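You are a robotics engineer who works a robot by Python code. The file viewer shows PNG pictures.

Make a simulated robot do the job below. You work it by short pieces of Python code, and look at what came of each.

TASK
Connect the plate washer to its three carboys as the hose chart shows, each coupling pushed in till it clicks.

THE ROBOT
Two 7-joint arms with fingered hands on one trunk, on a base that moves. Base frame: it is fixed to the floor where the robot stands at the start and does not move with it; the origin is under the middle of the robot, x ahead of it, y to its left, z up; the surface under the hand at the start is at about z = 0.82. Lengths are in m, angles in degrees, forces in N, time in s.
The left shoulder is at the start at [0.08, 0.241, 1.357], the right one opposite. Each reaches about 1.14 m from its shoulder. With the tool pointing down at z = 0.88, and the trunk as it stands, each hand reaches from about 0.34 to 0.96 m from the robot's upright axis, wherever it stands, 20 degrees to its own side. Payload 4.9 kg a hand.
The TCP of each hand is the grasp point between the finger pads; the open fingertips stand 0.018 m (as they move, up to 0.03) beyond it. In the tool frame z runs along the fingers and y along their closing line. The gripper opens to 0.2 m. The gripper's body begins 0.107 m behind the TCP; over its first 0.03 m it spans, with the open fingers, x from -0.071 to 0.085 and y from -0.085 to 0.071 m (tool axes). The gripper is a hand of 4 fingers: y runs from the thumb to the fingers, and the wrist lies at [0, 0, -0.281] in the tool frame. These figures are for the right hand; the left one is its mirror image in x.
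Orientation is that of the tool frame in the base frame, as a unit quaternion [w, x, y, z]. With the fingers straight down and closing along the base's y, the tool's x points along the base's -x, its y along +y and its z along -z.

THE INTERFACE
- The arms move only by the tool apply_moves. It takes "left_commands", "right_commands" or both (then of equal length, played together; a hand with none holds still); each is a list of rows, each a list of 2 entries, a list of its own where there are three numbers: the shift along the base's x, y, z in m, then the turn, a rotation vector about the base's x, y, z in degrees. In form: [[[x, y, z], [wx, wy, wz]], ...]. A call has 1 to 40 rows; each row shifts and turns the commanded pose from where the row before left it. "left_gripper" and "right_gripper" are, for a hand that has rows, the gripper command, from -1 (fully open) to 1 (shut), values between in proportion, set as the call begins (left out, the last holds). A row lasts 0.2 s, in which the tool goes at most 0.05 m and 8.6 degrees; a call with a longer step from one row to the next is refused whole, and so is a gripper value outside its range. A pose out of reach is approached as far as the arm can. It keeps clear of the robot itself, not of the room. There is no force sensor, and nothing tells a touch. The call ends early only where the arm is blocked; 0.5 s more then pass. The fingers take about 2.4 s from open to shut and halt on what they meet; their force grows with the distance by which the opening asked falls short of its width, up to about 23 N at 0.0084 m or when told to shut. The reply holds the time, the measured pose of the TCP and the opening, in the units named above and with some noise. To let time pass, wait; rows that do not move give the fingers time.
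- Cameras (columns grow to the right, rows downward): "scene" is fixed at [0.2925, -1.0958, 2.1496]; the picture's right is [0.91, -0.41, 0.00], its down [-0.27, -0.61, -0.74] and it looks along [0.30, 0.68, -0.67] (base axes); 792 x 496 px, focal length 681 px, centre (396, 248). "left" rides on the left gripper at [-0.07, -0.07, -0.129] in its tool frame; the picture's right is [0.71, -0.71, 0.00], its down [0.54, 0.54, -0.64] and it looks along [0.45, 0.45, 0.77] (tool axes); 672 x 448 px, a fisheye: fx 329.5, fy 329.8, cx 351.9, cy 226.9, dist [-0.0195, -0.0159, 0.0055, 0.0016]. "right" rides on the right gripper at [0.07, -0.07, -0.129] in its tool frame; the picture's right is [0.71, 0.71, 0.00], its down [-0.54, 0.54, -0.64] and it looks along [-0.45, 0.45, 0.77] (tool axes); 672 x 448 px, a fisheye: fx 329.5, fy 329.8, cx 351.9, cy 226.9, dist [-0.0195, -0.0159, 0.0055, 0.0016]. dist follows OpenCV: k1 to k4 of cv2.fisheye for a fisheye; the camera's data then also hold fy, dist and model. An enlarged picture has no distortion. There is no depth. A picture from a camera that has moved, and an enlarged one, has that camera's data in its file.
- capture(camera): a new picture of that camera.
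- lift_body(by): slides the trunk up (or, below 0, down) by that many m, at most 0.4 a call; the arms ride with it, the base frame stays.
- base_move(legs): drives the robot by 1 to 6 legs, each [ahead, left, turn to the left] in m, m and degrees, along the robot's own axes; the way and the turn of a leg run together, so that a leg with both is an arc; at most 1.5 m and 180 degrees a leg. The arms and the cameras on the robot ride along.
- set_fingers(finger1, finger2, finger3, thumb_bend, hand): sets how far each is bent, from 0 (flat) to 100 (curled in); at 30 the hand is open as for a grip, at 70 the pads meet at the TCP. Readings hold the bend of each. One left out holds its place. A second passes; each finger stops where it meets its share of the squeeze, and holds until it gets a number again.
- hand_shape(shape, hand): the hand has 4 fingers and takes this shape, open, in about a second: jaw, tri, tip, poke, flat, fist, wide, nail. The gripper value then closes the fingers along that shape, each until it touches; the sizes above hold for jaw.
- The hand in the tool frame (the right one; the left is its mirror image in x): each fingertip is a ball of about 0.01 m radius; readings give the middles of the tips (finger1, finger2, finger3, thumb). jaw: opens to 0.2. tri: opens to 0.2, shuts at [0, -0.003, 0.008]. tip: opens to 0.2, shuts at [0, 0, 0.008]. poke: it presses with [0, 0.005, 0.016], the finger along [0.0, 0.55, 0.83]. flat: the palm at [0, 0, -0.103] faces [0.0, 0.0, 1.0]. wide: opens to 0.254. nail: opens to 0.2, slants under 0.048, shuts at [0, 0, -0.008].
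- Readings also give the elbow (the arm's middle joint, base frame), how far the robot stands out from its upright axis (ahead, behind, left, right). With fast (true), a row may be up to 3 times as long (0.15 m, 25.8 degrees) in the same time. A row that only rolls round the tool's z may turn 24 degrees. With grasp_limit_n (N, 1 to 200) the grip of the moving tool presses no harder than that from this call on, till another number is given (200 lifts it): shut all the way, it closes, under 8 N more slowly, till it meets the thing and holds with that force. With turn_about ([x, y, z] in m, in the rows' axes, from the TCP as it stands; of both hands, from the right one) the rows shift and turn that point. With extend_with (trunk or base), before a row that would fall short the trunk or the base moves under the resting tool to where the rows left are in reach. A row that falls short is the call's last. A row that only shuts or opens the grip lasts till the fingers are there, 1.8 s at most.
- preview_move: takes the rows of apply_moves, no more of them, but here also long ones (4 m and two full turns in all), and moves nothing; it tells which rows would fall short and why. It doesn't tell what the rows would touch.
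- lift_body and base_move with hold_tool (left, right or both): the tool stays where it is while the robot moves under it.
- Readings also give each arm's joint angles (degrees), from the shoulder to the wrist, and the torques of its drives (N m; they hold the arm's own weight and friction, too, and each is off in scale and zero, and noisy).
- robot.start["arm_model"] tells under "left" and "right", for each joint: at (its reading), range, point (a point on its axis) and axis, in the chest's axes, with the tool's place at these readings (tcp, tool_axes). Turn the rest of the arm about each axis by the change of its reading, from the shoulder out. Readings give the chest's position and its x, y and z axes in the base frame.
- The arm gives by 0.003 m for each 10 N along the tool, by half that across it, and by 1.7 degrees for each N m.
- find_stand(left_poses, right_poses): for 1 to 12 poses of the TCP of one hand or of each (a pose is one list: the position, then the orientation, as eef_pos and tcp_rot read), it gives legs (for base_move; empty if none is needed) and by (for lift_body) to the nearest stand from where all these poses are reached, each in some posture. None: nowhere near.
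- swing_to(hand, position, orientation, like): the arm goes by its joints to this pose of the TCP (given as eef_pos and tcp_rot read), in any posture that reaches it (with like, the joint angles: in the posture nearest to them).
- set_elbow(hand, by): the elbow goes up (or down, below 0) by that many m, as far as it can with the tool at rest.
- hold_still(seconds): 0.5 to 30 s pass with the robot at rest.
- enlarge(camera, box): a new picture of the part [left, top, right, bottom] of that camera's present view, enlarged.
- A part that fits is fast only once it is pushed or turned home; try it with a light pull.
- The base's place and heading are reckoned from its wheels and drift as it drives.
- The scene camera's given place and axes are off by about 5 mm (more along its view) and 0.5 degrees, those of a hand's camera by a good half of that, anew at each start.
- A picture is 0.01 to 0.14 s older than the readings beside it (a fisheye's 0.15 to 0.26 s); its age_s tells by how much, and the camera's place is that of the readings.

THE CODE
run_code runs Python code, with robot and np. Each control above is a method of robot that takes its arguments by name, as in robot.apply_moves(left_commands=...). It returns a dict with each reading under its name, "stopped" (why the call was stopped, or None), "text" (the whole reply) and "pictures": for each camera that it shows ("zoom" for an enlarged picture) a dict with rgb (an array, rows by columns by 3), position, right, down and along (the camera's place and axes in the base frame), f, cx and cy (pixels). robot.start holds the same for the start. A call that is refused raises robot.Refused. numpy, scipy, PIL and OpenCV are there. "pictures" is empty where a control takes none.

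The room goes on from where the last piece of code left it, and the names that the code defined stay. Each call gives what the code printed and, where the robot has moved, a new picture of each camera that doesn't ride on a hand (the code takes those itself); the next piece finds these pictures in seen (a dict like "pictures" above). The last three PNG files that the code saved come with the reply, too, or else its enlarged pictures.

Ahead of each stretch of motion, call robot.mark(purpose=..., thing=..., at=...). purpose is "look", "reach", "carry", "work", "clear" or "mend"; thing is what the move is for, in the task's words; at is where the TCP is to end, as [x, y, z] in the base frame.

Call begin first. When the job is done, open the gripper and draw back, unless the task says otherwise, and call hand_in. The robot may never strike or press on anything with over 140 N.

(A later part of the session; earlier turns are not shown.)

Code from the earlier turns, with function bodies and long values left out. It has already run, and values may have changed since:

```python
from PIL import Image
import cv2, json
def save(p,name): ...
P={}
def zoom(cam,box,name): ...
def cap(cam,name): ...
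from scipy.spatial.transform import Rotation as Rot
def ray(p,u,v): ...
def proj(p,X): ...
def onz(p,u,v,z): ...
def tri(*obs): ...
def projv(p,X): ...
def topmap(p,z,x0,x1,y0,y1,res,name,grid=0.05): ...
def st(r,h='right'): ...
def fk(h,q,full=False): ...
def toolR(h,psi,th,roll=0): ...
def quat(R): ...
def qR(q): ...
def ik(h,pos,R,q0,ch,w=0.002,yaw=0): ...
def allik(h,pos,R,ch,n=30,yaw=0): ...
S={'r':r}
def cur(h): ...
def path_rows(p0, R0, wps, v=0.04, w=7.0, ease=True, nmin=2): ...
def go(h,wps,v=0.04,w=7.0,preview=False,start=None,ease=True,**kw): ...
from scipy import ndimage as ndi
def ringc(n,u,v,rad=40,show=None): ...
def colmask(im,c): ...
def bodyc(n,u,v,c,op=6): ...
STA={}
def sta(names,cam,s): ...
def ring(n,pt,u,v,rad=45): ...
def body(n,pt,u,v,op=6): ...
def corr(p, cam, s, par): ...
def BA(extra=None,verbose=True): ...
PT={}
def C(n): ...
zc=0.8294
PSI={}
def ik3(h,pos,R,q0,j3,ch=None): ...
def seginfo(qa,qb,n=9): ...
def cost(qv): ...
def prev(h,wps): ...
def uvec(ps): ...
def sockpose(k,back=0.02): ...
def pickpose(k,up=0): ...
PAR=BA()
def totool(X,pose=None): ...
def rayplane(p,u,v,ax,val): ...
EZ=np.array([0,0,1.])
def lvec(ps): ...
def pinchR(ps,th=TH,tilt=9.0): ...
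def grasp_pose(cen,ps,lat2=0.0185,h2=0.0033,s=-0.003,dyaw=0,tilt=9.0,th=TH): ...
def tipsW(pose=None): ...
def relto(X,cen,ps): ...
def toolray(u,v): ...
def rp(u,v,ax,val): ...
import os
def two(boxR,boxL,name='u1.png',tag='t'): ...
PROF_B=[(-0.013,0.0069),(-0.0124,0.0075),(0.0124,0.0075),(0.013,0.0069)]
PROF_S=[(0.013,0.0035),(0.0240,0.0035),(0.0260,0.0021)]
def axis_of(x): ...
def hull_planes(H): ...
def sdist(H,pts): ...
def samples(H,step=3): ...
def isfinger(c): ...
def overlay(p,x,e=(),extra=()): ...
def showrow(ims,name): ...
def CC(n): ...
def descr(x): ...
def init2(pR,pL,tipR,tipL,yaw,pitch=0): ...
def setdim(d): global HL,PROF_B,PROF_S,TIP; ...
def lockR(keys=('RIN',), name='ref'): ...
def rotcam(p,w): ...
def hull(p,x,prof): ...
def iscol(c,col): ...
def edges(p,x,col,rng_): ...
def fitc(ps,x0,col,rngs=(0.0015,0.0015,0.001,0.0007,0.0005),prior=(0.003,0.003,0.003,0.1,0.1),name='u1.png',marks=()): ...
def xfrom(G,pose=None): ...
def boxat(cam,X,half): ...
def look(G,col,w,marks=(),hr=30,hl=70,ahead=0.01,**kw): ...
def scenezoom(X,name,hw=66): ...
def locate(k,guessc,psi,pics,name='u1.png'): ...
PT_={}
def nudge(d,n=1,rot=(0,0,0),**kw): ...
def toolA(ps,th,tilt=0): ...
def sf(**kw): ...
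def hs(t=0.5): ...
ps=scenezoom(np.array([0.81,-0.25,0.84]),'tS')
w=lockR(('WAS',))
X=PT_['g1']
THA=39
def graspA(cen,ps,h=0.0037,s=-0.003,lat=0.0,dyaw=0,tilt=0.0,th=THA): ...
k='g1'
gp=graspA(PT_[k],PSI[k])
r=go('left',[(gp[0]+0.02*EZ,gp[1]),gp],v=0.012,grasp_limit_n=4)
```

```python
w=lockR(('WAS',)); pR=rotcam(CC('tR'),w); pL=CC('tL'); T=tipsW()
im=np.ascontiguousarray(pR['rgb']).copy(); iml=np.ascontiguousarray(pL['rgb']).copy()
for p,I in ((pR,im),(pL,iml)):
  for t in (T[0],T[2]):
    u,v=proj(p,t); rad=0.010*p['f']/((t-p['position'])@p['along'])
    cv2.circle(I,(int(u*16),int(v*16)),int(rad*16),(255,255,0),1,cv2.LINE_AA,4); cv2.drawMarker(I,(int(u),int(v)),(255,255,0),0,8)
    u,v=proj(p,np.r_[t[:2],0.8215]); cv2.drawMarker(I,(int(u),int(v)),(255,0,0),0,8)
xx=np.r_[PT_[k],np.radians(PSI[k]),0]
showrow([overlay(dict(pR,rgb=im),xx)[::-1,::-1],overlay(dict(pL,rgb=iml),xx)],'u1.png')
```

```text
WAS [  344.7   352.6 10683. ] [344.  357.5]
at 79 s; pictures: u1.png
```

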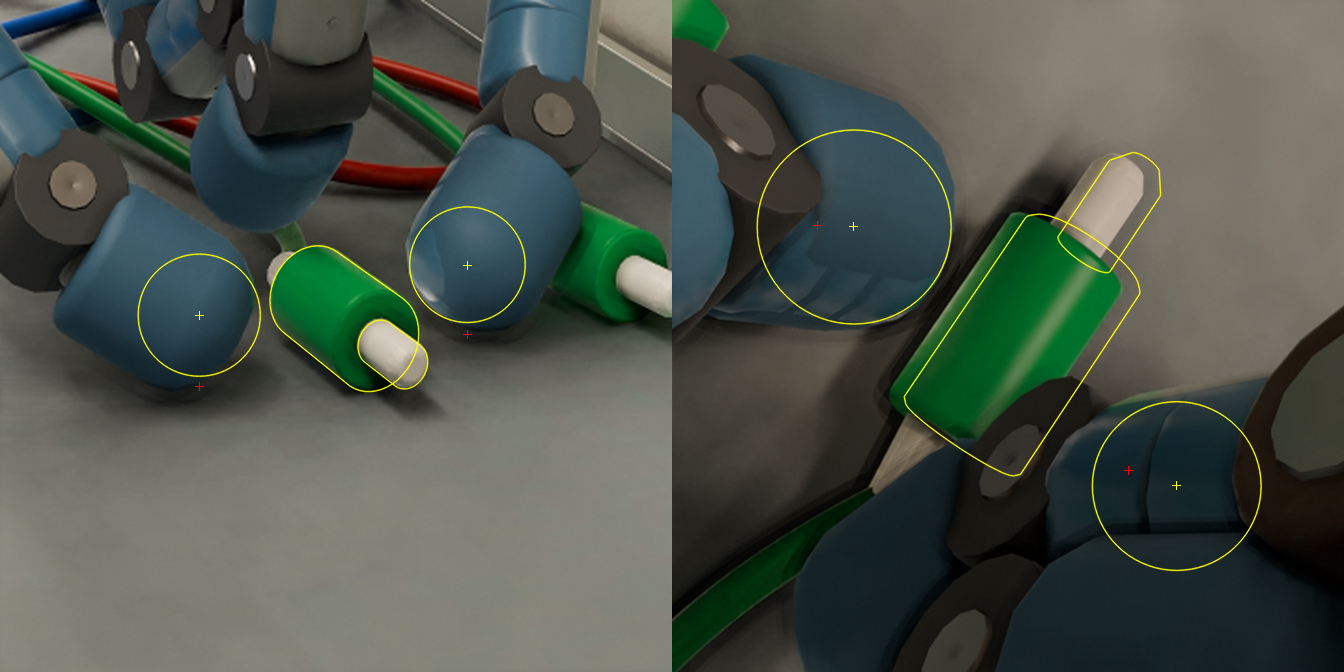

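```python
r=sf(finger1=69,finger3=69); r=hs()
x=np.r_[PT_[k],np.radians(PSI[k]),0]
p_,R_=cur('left'); G=(R_.T@(x[:3]-p_),R_.T@axis_of(x))
x,G=look(G,'g',w,rngs=(0.0025,0.002,0.0015,0.001,0.0007,0.0005)); print(relto(tipsW(),x[:3],np.degrees(x[3])))
```

```text
79.9 [65.0, 100.0, 66.0, 83.0] [[-0.0233, 0.0008, 0.0078], [-0.0001, -0.0234, -0.0611], [0.0209, 0.0002, 0.0078], [-0.0005, 0.0185, -0.0228]]
80.4 [65.0, 100.0, 66.0, 84.0] [[-0.0233, 0.0008, 0.0078], [-0.0001, -0.0234, -0.0611], [0.019, -0.0001, 0.008], [-0.0002, 0.0177, -0.0227]]
edge pts [[157, 33], [223, 68]] med 0.03 scale [1.01  0.997] off [ 0.2  0.1 -0.2 -0.3]
centre [ 0.8191 -0.2622  0.8292] yaw -67.3 pitch 0.3 | tool: centre [-1.4  0.5 12. ] axis [ 0.008 -0.782  0.623]
[[ -3.   21.9   3.1]
 [-27.2  -1.4  71.9]
 [ -1.9 -20.4   3.5]
 [-35.2  -1.5  16.2]]
at 80 s; pictures: scene, u2.png, u1.png
```

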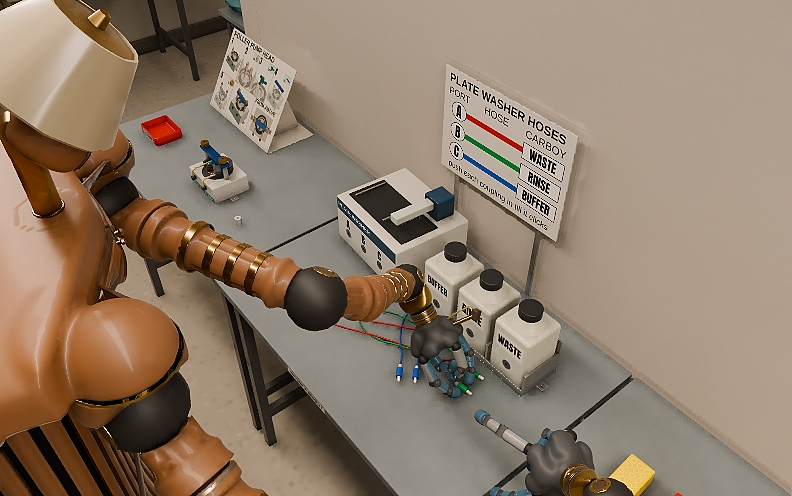

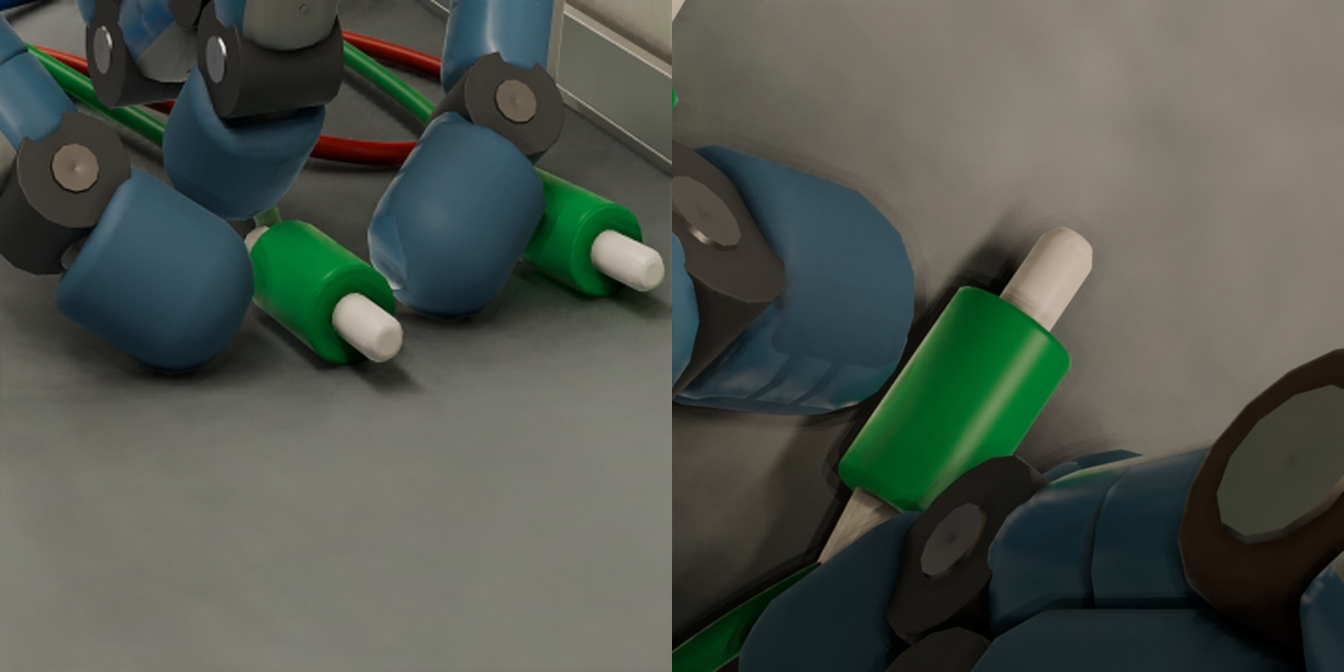

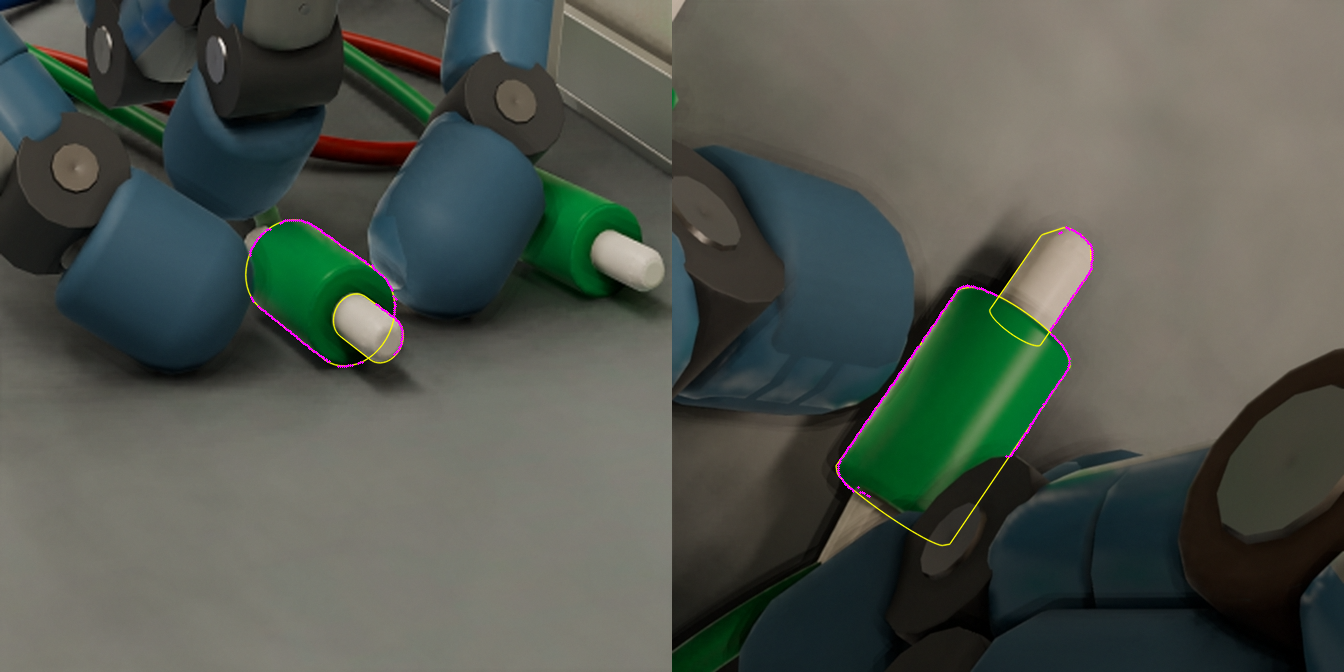

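```python
r=nudge([0,0,0.0008],1,grasp_limit_n=6); print(r['left_eef_pos'],r['left_fingertips'])
r=sf(finger1=70,finger3=70); r=hs()
p_,R_=cur('left'); G=(R_.T@(x[:3]-p_),R_.T@axis_of(x))
x,G=look(G,'g',w); print(relto(tipsW(),x[:3],np.degrees(x[3])))
```

```text
[0.8168, -0.2556, 0.8392] [[-0.0233, 0.0008, 0.0078], [-0.0001, -0.0234, -0.0611], [0.0159, -0.0005, 0.0079], [-0.0001, 0.0189, -0.0247]]
82.5 [66.0, 100.0, 69.0, 84.0] [[-0.0198, -0.0006, 0.0091], [-0.0007, -0.0236, -0.062], [0.0109, 0.0001, 0.009], [-0.0002, 0.0187, -0.0251]]
83.0 [66.0, 100.0, 69.0, 85.0] [[-0.0198, -0.0006, 0.0091], [-0.0007, -0.0236, -0.062], [0.0109, 0.0001, 0.009], [-0.0008, 0.0189, -0.0245]]
edge pts [[86, 36], [47, 7]] med 0.06 scale [1.005 1.001] off [-0.6 -0.1  0.2  0.5]
centre [ 0.8216 -0.2618  0.8297] yaw -65.4 pitch 0.3 | tool: centre [-2.2  0.2 12.6] axis [-0.026 -0.782  0.623]
[[ -1.1  17.6   3.2]
 [-28.2  -0.7  73. ]
 [ -2.5 -13.1   2.9]
 [-37.8  -0.4  17.2]]
at 83 s; pictures: scene, u2.png, u1.png
```

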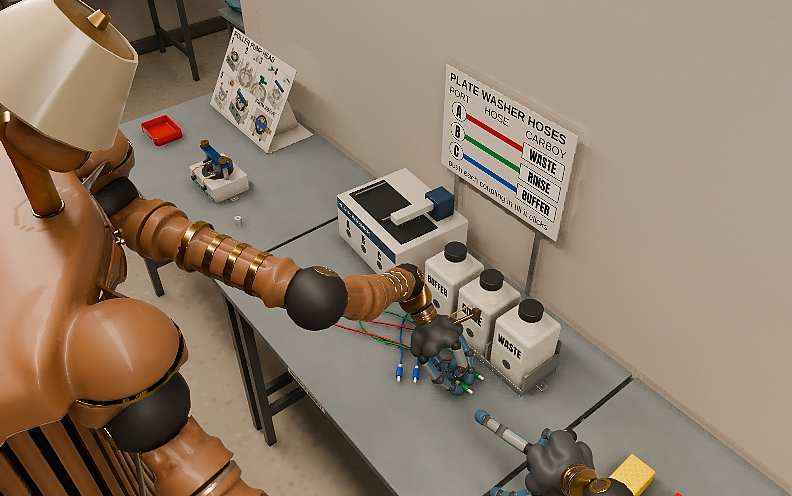

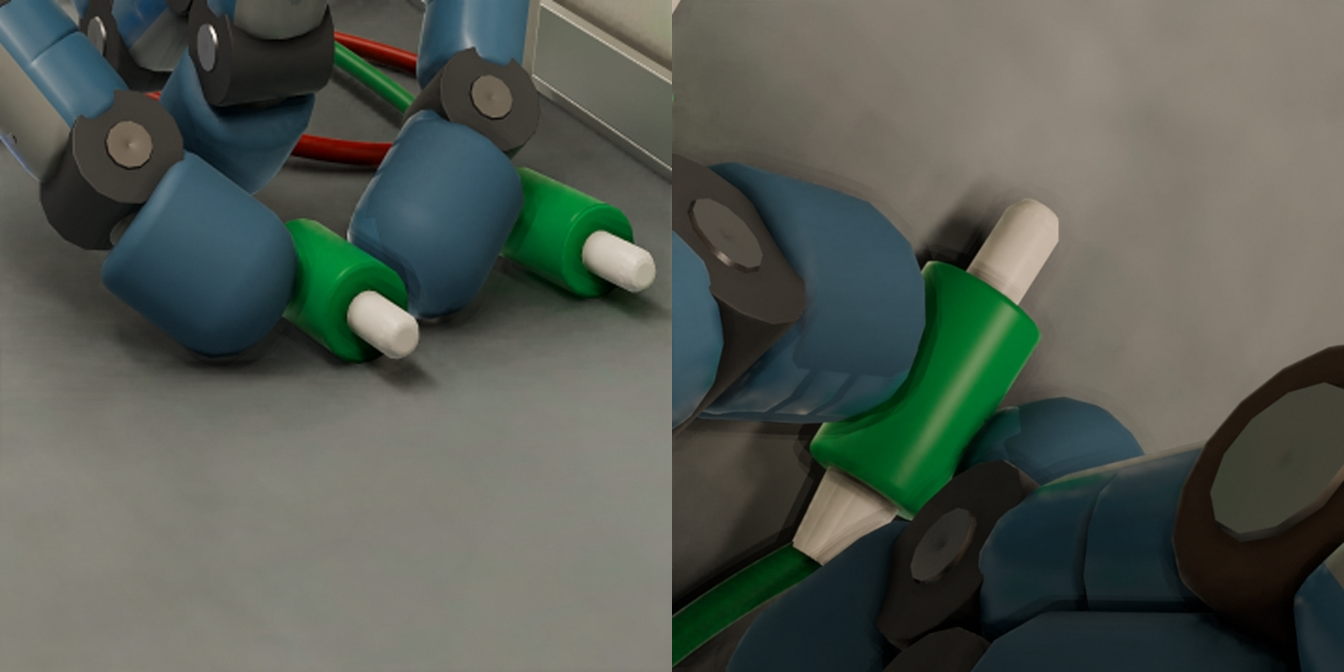

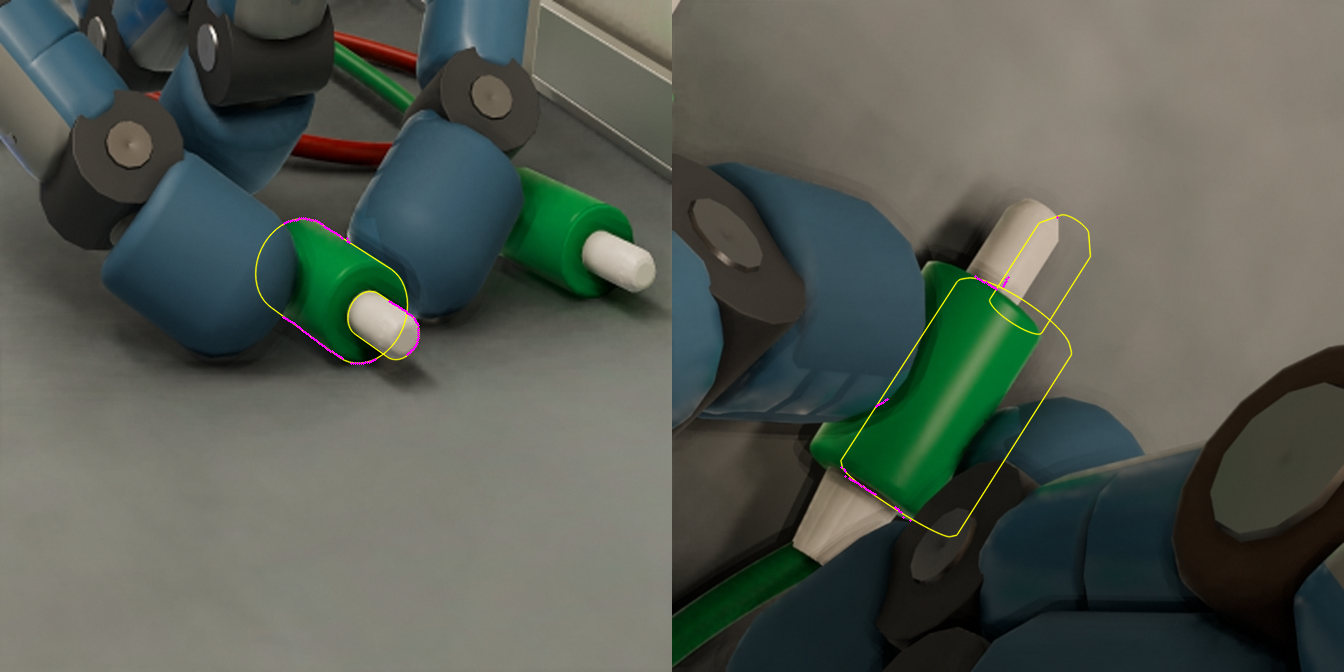

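```python
from scipy.signal import fftconvolve
def coarse(ps,x0,col,rad=0.008):
    obs=[]
    for p in ps:
        im=cv2.GaussianBlur(p['rgb'].astype(np.float32),(0,0),1.0); m=np.linalg.norm(x0[:3]-p['position'])/p['f']; R=int(rad/m)
        mb=iscol(im,col); dark=isfinger(im)|(im.max(-1)<60)
        sb=np.where(mb,1.0,np.where(dark,0,-1.0)); ss=np.where(mb,-1.0,0.0)
        TB=np.zeros(im.shape[:2],np.uint8); cv2.fillPoly(TB,[hull(p,x0,PROF_B).astype(np.int32)],1)
        TS=np.zeros_like(TB); cv2.fillPoly(TS,[hull(p,x0,PROF_S).astype(np.int32)],1); TB[TS>0]=0
        ring_=cv2.dilate(TB|TS,np.ones((2*int(0.003/m)+1,)*2,np.uint8))-(TB|TS)
        sc=fftconvolve(sb,TB[::-1,::-1].astype(float),'full')+fftconvolve(ss,(ring_+TS)[::-1,::-1].astype(float),'full')
        H,W=TB.shape; sub=sc[H-1-R:H+R,W-1-R:W+R]; yy,xx=np.mgrid[-R:R+1,-R:R+1]; sub=sub-(xx**2+yy**2)*0.02
        i,j=np.unravel_index(sub.argmax(),sub.shape); u,v=proj(p,x0[:3]); obs.append((p,u+j-R,v+i-R))
    X,e=tri(*obs); print('coarse shift',((X-x0[:3])*1000).round(1),e); return np.r_[X,x0[3:]]
def look(G,col,w,marks=(),hr=30,hl=70,ahead=0.01,**kw):
    x0=xfrom(G); X=x0[:3]+ahead*axis_of(x0)
    two(boxat('right',X,hr),boxat('left',X,hl),'u2.png'); os.remove('u2.png')
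    ps=[rotcam(CC('tR'),w),CC('tL')]
    x=fitc(ps,coarse(ps,x0,col),col,marks=marks,**kw); G=descr(x); print('tips',relto(tipsW(),x[:3],np.degrees(x[3]))[[0,2]].tolist(),'t',S['r']['clock']); return x,G
x,G=look(G,'g',w); Image.open('u1.png').save('u0.png')
robot.mark(purpose='carry',thing='green hose coupling to port B',at=(PT['B']-0.03*uvec(11.1)).tolist())
p0,R0_=cur('left')
r=go('left',[(p0+[-0.004,0.005,0.028],R0_)],v=0.008); st(r,'left')
w=lockR(('WAS',)); x,G1=look(G,'g',w)
```

```text
coarse shift [ 1.7  1.6 -0.9] [0.0009, 0.0009]
edge pts [[93, 38], [152, 74]] med 0.04 scale [1.013 0.984] off [ 0.8  0.2 -0.4 -0.9]
centre [ 0.8233 -0.2594  0.8284] yaw -65.7 pitch 0.5 | tool: centre [-4.7  2.3 12.6] axis [-0.021 -0.784  0.621]
tips [[0.4, 15.1, 4.5], [-0.9, -15.6, 4.2]] t 83.0
t 84.5 stop None pos [0.811, -0.2489, 0.8675] q [0.066, -0.189, 0.924, -0.326] open 0.029 bend [65.0, 100.0, 69.0, 85.0]
 tips [[-0.0197, 0.0015, 0.0086], [-0.0007, -0.0236, -0.062], [0.0117, 0.0007, 0.0089], [-0.0001, 0.0187, -0.0247]] J [-53.4, 88.2, 125.2, 96.6, -46.3, -76.1, 51.2]
WAS [  343.9   356.3 10722. ] [346.2 358.7]
coarse shift [ 0.1 -1.3 -1.1] [0.0001, 0.0001]
edge pts [[87, 38], [195, 72]] med 0.06 scale [1.014 0.99 ] off [ 0.1  0.1 -0.1 -0.2]
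centre [ 0.8182 -0.2533  0.8546] yaw -68.5 pitch 3.6 | tool: centre [-4.9  2.8 14.4] axis [ 0.028 -0.816  0.577]
tips [[-3.1, 14.7, 5.3], [-1.4, -16.7, 5.6]] t 84.5
at 85 s; pictures: scene, u0.png, u1.png
```

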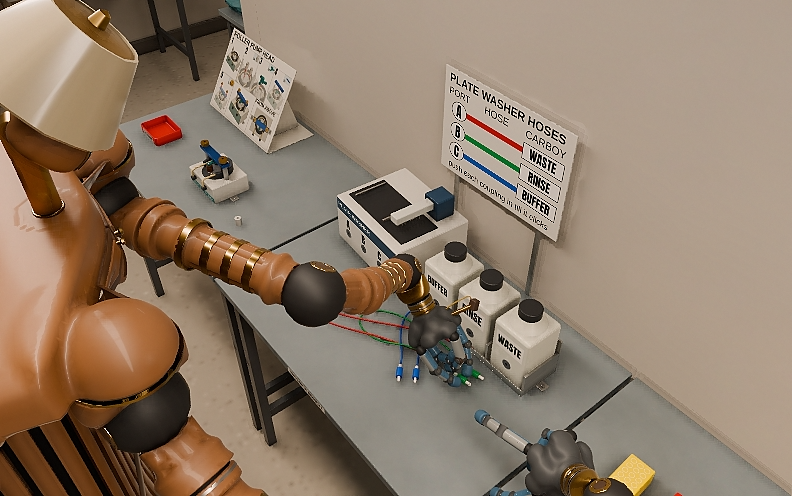

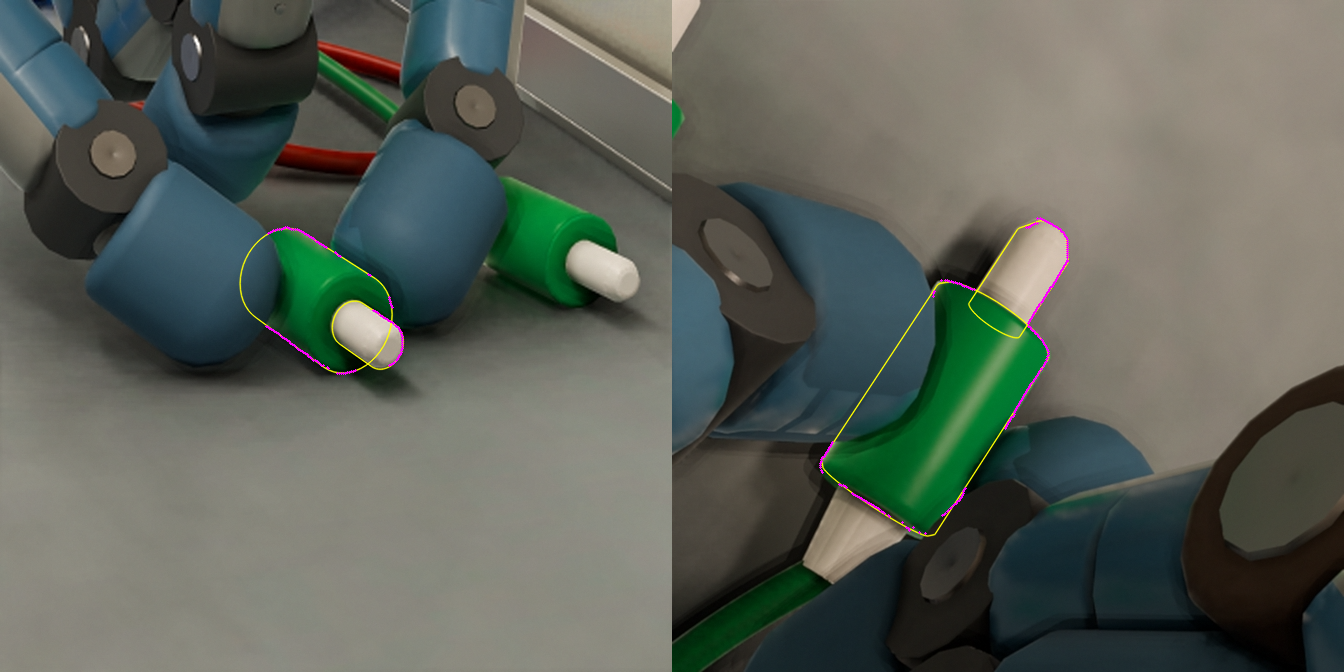

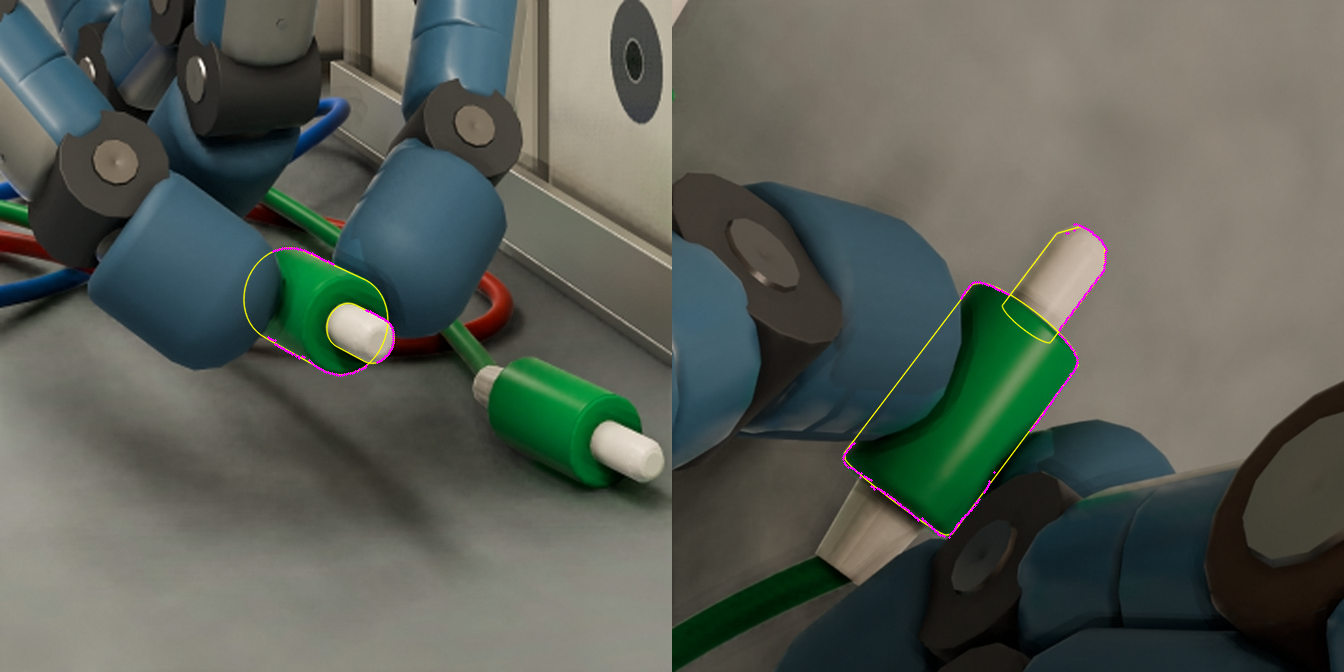

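```python
def pose_for(G,tip,ps,pitch=0.0,Rref=None):
    # hand pose that puts the coupling's tip at `tip` with its axis along heading ps
    Rref=toolA(ps,THA) if Rref is None else Rref
    a=Rref@G[1]; d=uvec(ps)*np.cos(np.radians(pitch))+EZ*np.sin(np.radians(pitch)); ax=np.cross(a,d)
    R=Rot.from_rotvec(ax/max(np.linalg.norm(ax),1e-9)*np.arctan2(np.linalg.norm(ax),a@d)).as_matrix()@Rref
    return np.array(tip)-R@(G[0]+TIP*G[1]),R
r=go('left',[(np.array([0.765,-0.17,0.885]),toolA(-52,THA))],v=0.035,grasp_limit_n=3); st(r,'left')
w=lockR(('WAS',)); x,G2=look(G1,'g',w)
```

```text
t 86.0 stop None pos [0.7655, -0.1719, 0.8836] q [0.111, -0.307, 0.89, -0.318] open 0.0259 bend [66.0, 100.0, 70.0, 85.0]
 tips [[-0.0178, 0.0012, 0.0079], [-0.0002, -0.0225, -0.062], [0.0101, -0.0011, 0.0082], [-0.0003, 0.0191, -0.0226]] J [-55.2, 91.5, 127.0, 113.9, -38.2, -77.9, 50.0]
WAS [  343.4   355.7 10705. ] [346.5 359.2]
coarse shift [6.4 7.5 0.5] [0.0008, 0.0008]
edge pts [[43, 0], [0, 0]] med 0.08 scale [1.001 1.   ] off [0. 0. 0. 0.]
centre [ 0.7771 -0.1665  0.8736] yaw -50.3 pitch 1.5 | tool: centre [-12.4   4.1   9.6] axis [-0.028 -0.789  0.613]
tips [[1.3, 5.3, 3.2], [2.5, -22.6, 4.4]] t 86.0
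at 86 s; pictures: scene, u1.png
```

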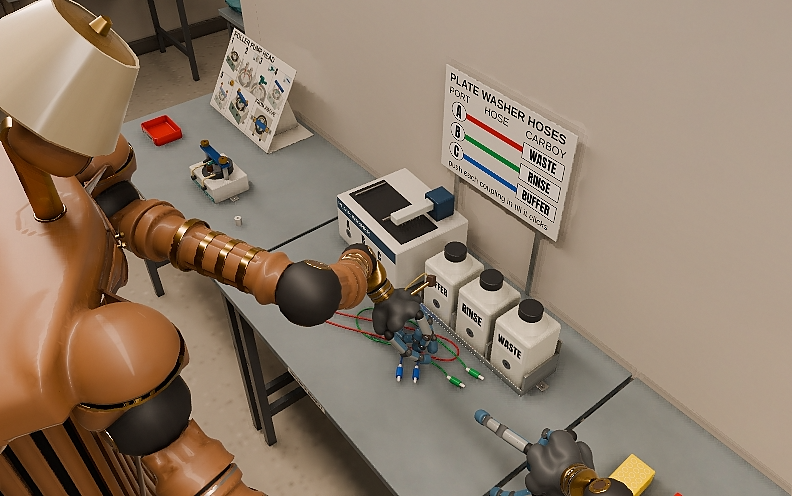

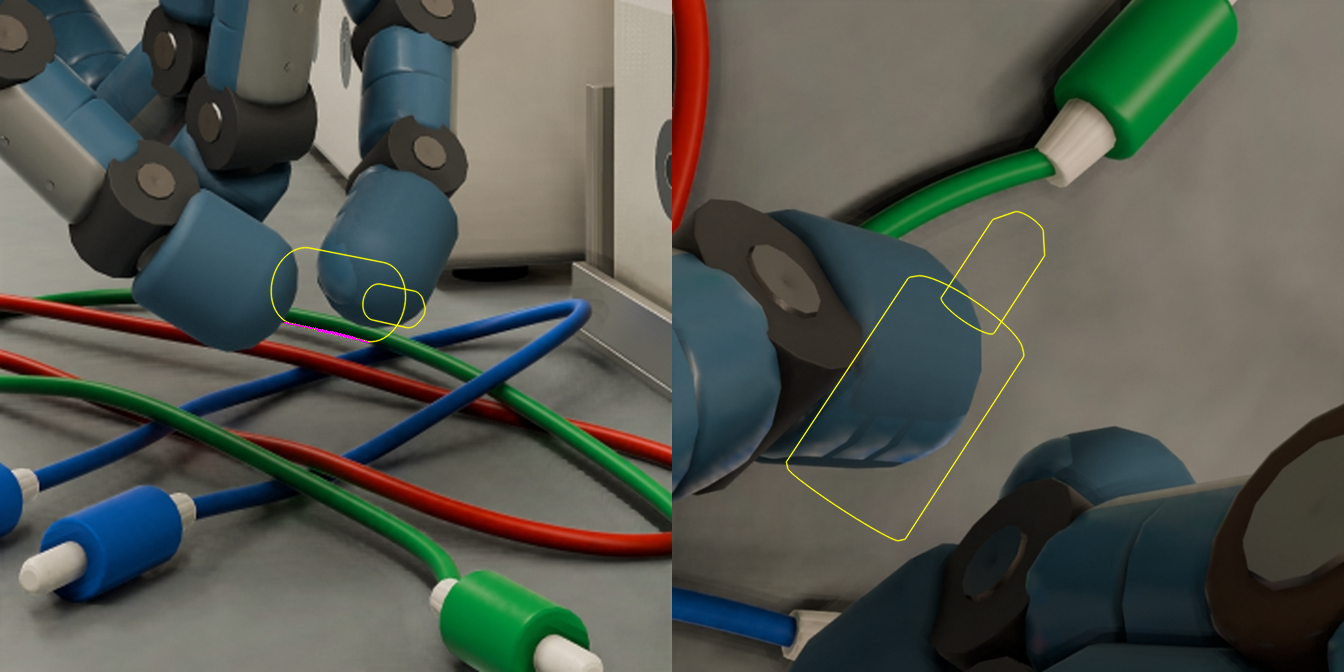

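```python
def findc(k,guess,psi=None,name='u1.png',usescene=True):
    # coupling lying on the table, from the scene camera and the side camera
    X=np.array([guess[0],guess[1],zc]); ps=scenezoom(X,'tS')
    im=P['tS']['rgb']; m=colmask(im,k[0]).astype(np.uint8); core=cv2.morphologyEx(m,cv2.MORPH_OPEN,cv2.getStructuringElement(cv2.MORPH_ELLIPSE,(19,19)))
    lab,n=ndi.label(core); cs=[np.array(ndi.center_of_mass(lab==i+1))[::-1] for i in range(n)]; u0=proj(ps,X)
    i=int(np.argmin([np.linalg.norm(c-u0) for c in cs])); c=onz(ps,*cs[i],zc)
    best=None
    g=im.astype(float)
    for a in (np.arange(-180,180,3) if psi is None else psi+np.arange(-45,46,3)):
        xx=np.r_[c,np.radians(a),0]; TB=np.zeros(m.shape,np.uint8); cv2.fillPoly(TB,[hull(ps,xx,PROF_B).astype(np.int32)],1)
        TS=np.zeros_like(TB); cv2.fillPoly(TS,[hull(ps,xx,PROF_S).astype(np.int32)],1)
        sc=m[(TB>0)&(TS==0)].mean()+(g.min(2)[TS>0]>140).mean()
        if best is None or sc>best[0]: best=(sc,a)
    p=robot.enlarge(camera='right',box=boxat('right',c,30))['pictures']['zoom']; P['tR']=p; STA['tR']=('right',None)
    return locate(k,c,best[1],[rotcam(CC('tR'),S['w']),ps],name)
robot.mark(purpose='mend',thing='green hose coupling (pick up again)',at=[0.80,-0.23,0.84])
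r=nudge([0,0,0],1,grasp_limit_n=200)
r=sf(finger1=65,finger3=65)
S['w']=lockR(('WAS',)); X=onz(corr(seen['scene'],'scene','S',PAR),455,382,zc); print(X)
findc('g1',X,-65)
print(relto(PT['g2'],PT_['g1'],PSI['g1']))
```

```text
87.5 [65.0, 100.0, 65.0, 85.0] [[-0.0214, 0.0002, 0.0094], [0.0001, -0.0246, -0.0621], [0.0218, 0.0, 0.0081], [-0.0005, 0.0198, -0.0248]]
WAS [  344.2   356.7 10689. ] [345.9 358.8]
[ 0.8094 -0.2411  0.8294]
edge pts [[178, 37], [95, 34]] med 0.07 scale [1.003 0.996] off [-0. -0. -0.  0.]
g1 [ 0.811  -0.2399  0.8293] [-60.281    0.4287]
[[23.2 46.6  0.3]]
at 88 s; pictures: scene, u1.png
```

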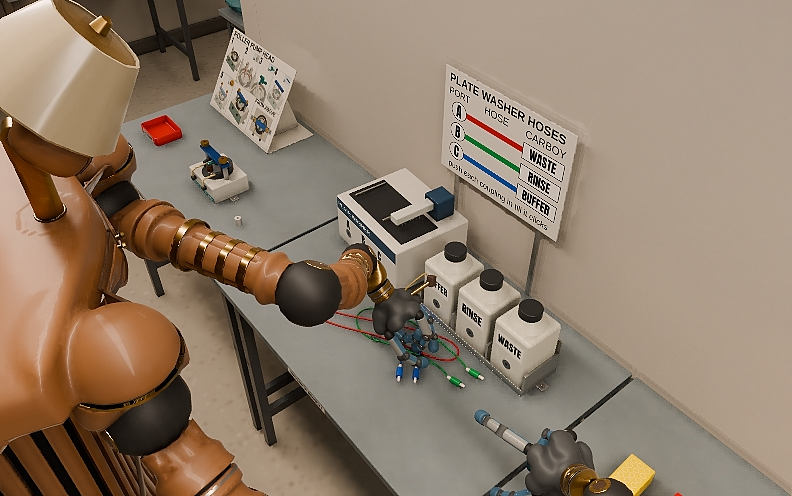

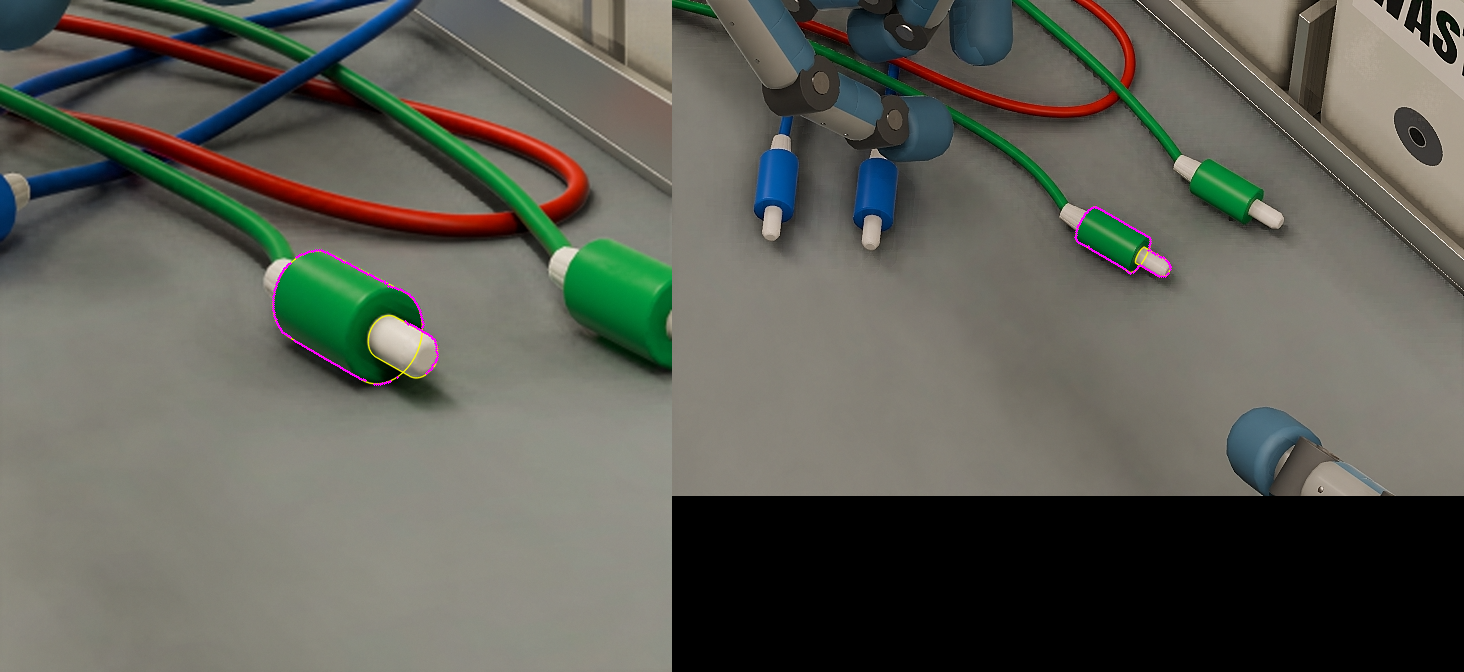

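```python
k='g1'; gp=graspA(PT_[k],PSI[k],h=0.0020,s=-0.002,lat=0.0005)
r=go('left',[(gp[0]+[-0.008,0.012,0.028],gp[1]),(gp[0]+0.012*EZ,gp[1]),gp],v=0.016); st(r,'left'); print(gp[0],relto(tipsW(),PT_[k],PSI[k]),r['left_joint torques'])
r=sf(finger1=69,finger3=69); print(r['left_eef_pos'],r['left_joint torques'])
x=np.r_[PT_[k],np.radians(PSI[k]),0]; p_,R_=cur('left'); G=(R_.T@(x[:3]-p_),R_.T@axis_of(x))
S['w']=lockR(('WAS',)); x,G=look(G,'g',S['w'])
```

```text
t 89.8 stop None pos [0.8069, -0.232, 0.8393] q [0.087, -0.243, 0.911, -0.321] open 0.0285 bend [65.0, 100.0, 65.0, 86.0]
 tips [[-0.0214, 0.0002, 0.0094], [-0.0003, -0.0229, -0.0621], [0.0218, 0.0, 0.0081], [0.0005, 0.0193, -0.0233]] J [-53.9, 86.5, 127.2, 98.5, -40.9, -73.3, 52.6]
[ 0.8081 -0.2336  0.8373] [[ -3.2  21.8   2.6]
 [-30.    0.4  72.8]
 [ -3.8 -21.5   3.7]
 [-38.6  -0.3  16.1]] [-2.41, 34.92, -11.25, -1.36, 1.47, -0.99, -0.82]
91.1 [67.0, 100.0, 67.0, 85.0] [[-0.0144, -0.0002, 0.0101], [-0.0001, -0.0247, -0.0636], [0.0137, -0.0002, 0.0099], [0.0002, 0.0203, -0.0252]]
[0.808, -0.233, 0.8413] [-1.71, 32.43, -9.9, -1.6, 1.13, -0.8, -0.75]
WAS [  342.8   355.5 10708. ] [345.2 359. ]
coarse shift [ 0.2 -1.1 -0. ] [0.0001, 0.0001]
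edge pts [[77, 38], [110, 65]] med 0.04 scale [1.012 0.986] off [-0.3  0.   0.1  0.3]
centre [ 0.8111 -0.24    0.8286] yaw -60.2 pitch 0.7 | tool: centre [ 0.9  2.1 14.6] axis [ 0.001 -0.785  0.619]
tips [[-1.1, 15.2, 5.0], [-1.2, -12.9, 5.1]] t 91.1
at 91 s; pictures: scene, u1.png
```

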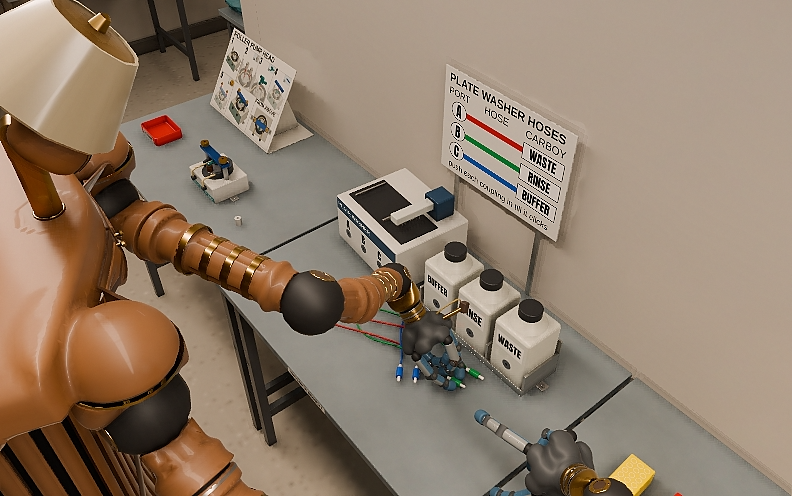

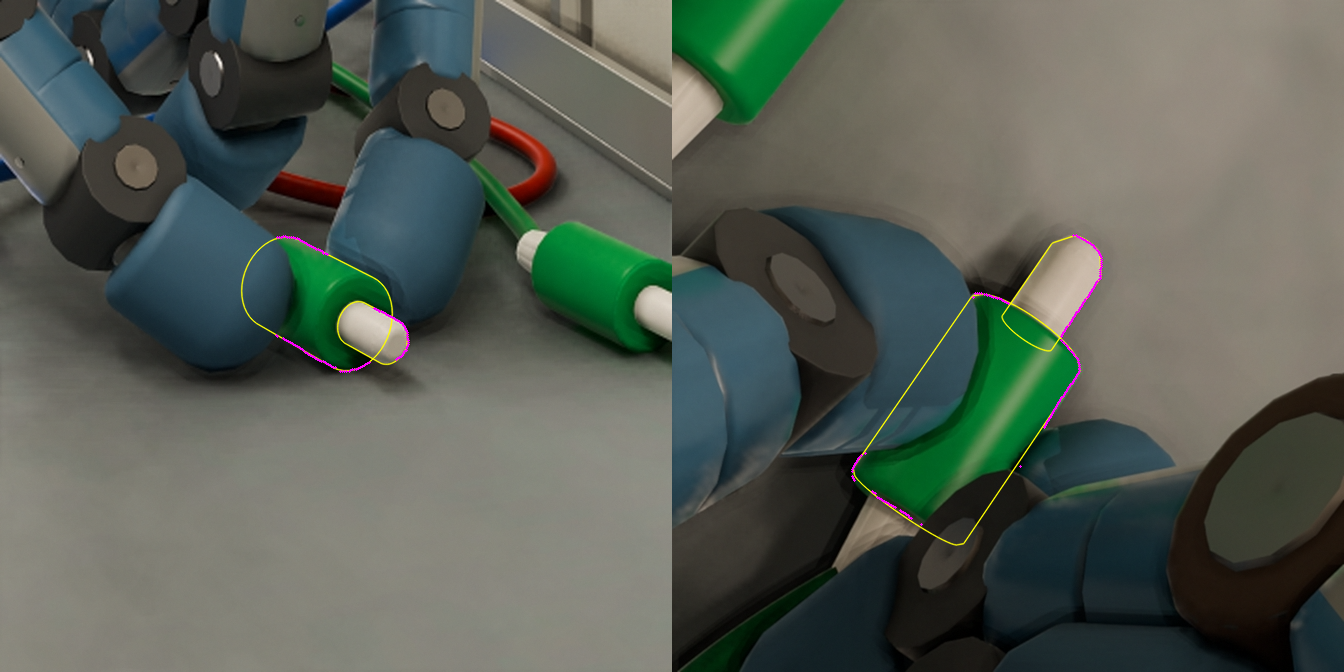

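```python
r=sf(finger1=67.5,finger3=67.5); print(r['left_eef_pos'],r['left_joint torques'])
x,G=look(G,'g',S['w'])
```

```text
92.4 [67.0, 100.0, 68.0, 85.0] [[-0.0171, 0.0001, 0.0077], [-0.0001, -0.0247, -0.0636], [0.0152, 0.0008, 0.0073], [0.0003, 0.0193, -0.0241]]
[0.8066, -0.2331, 0.8397] [-2.33, 34.45, -11.72, -1.69, 1.37, -1.09, -0.76]
coarse shift [3.2 0.1 1.3] [0.001, 0.001]
edge pts [[92, 39], [148, 68]] med 0.04 scale [1.013 0.985] off [ 0.6  0.2 -0.2 -0.7]
centre [ 0.8128 -0.2391  0.828 ] yaw -60.5 pitch 0.4 | tool: centre [-2.3  0.9 14.3] axis [ 0.008 -0.783  0.622]
tips [[-3.6, 14.7, 5.7], [-4.2, -17.6, 5.5]] t 92.4
at 93 s; pictures: scene, u1.png
```

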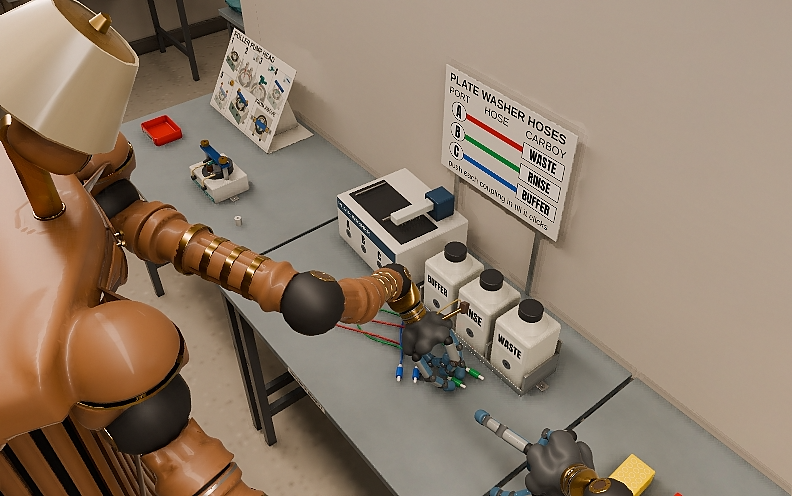

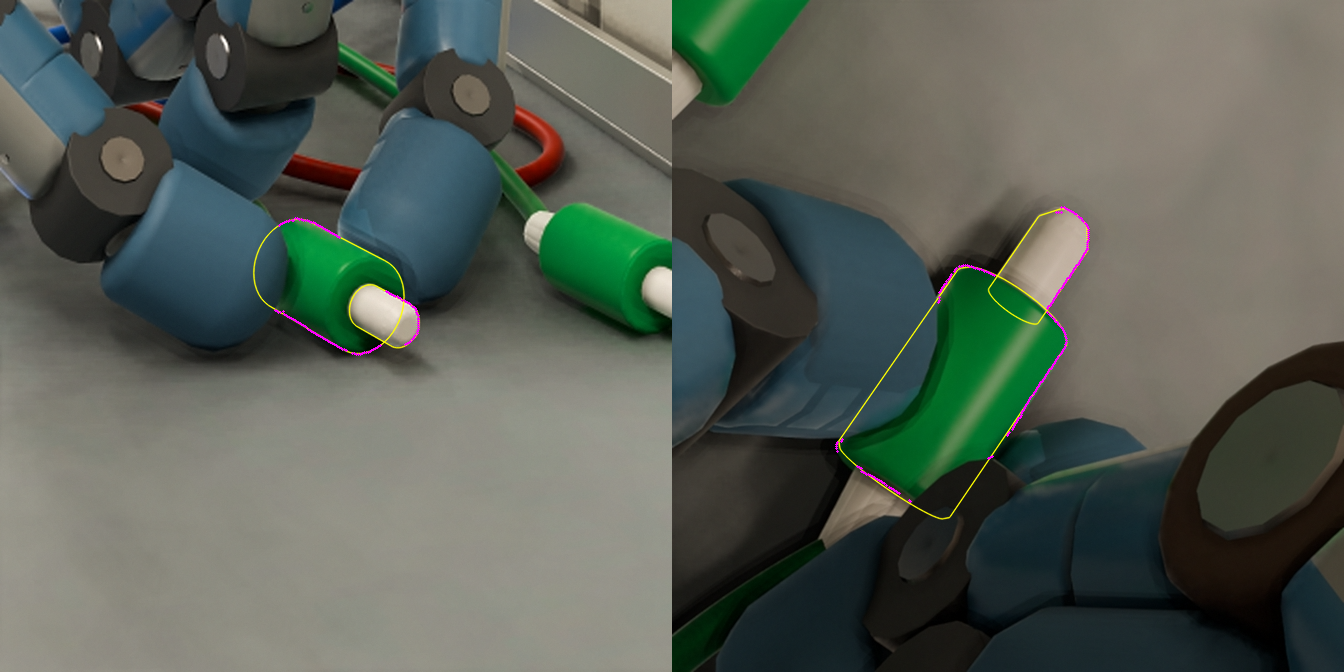

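```python
def look(G,col,ref=('WAS',),marks=(),hr=30,hl=70,ahead=0.01,**kw):
    S['w']=lockR(ref); x0=xfrom(G); X=x0[:3]+ahead*axis_of(x0)
    two(boxat('right',X,hr),boxat('left',X,hl),'u2.png'); os.remove('u2.png')
    ps=[rotcam(CC('tR'),S['w']),CC('tL')]
    x=fitc(ps,coarse(ps,x0,col),col,marks=marks,**kw); G=descr(x); print('tips',relto(tipsW(),x[:3],np.degrees(x[3]))[[0,2]].tolist(),'t',S['r']['clock']); return x,G
x,G=look(G,'g')
BX=boxat('right',x[:3],28)
def side(): 
    p=robot.enlarge(camera='right',box=BX)['pictures']['zoom']; return p['rgb'][::-1,::-1]
A0=side()
r=nudge([0,0,-0.0025],2); print(r['left_eef_pos'],r['left_fingertips'],r['left_joint torques'])
x,G=look(G,'g'); A1=side(); showrow([A0,A1],'u2.png')
```

```text
WAS [  344.    356.2 10700. ] [346.1 358.8]
coarse shift [ 0.1 -0.9  0.4] [0.001, 0.001]
edge pts [[91, 39], [147, 68]] med 0.04 scale [1.013 0.987] off [ 0.6  0.2 -0.2 -0.7]
centre [ 0.8128 -0.2392  0.8279] yaw -60.5 pitch 0.4 | tool: centre [-2.3  0.9 14.4] axis [ 0.008 -0.783  0.622]
tips [[-3.7, 14.7, 5.8], [-4.3, -17.6, 5.6]] t 92.4
[0.8074, -0.2317, 0.838] [[-0.0167, -0.0013, 0.008], [-0.0001, -0.0247, -0.0636], [0.0166, -0.0009, 0.0086], [0.0003, 0.0193, -0.0241]] [-2.1, 32.66, -9.89, -1.39, 0.88, -0.72, -0.78]
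WAS [  342.7   355.  10734. ] [344.9 358.6]
coarse shift [-1.  -2.2  2.1] [0.0006, 0.0006]
edge pts [[95, 37], [159, 66]] med 0.05 scale [1.013 1.002] off [ 0.3  0.1 -0.2 -0.4]
centre [ 0.8124 -0.2393  0.8281] yaw -59.8 pitch 0.2 | tool: centre [-0.6 -0.8 13.5] axis [-0.008 -0.779  0.627]
tips [[-2.9, 16.1, 4.6], [-3.1, -17.2, 3.8]] t 93.5
at 94 s; pictures: scene, u1.png, u2.png
```

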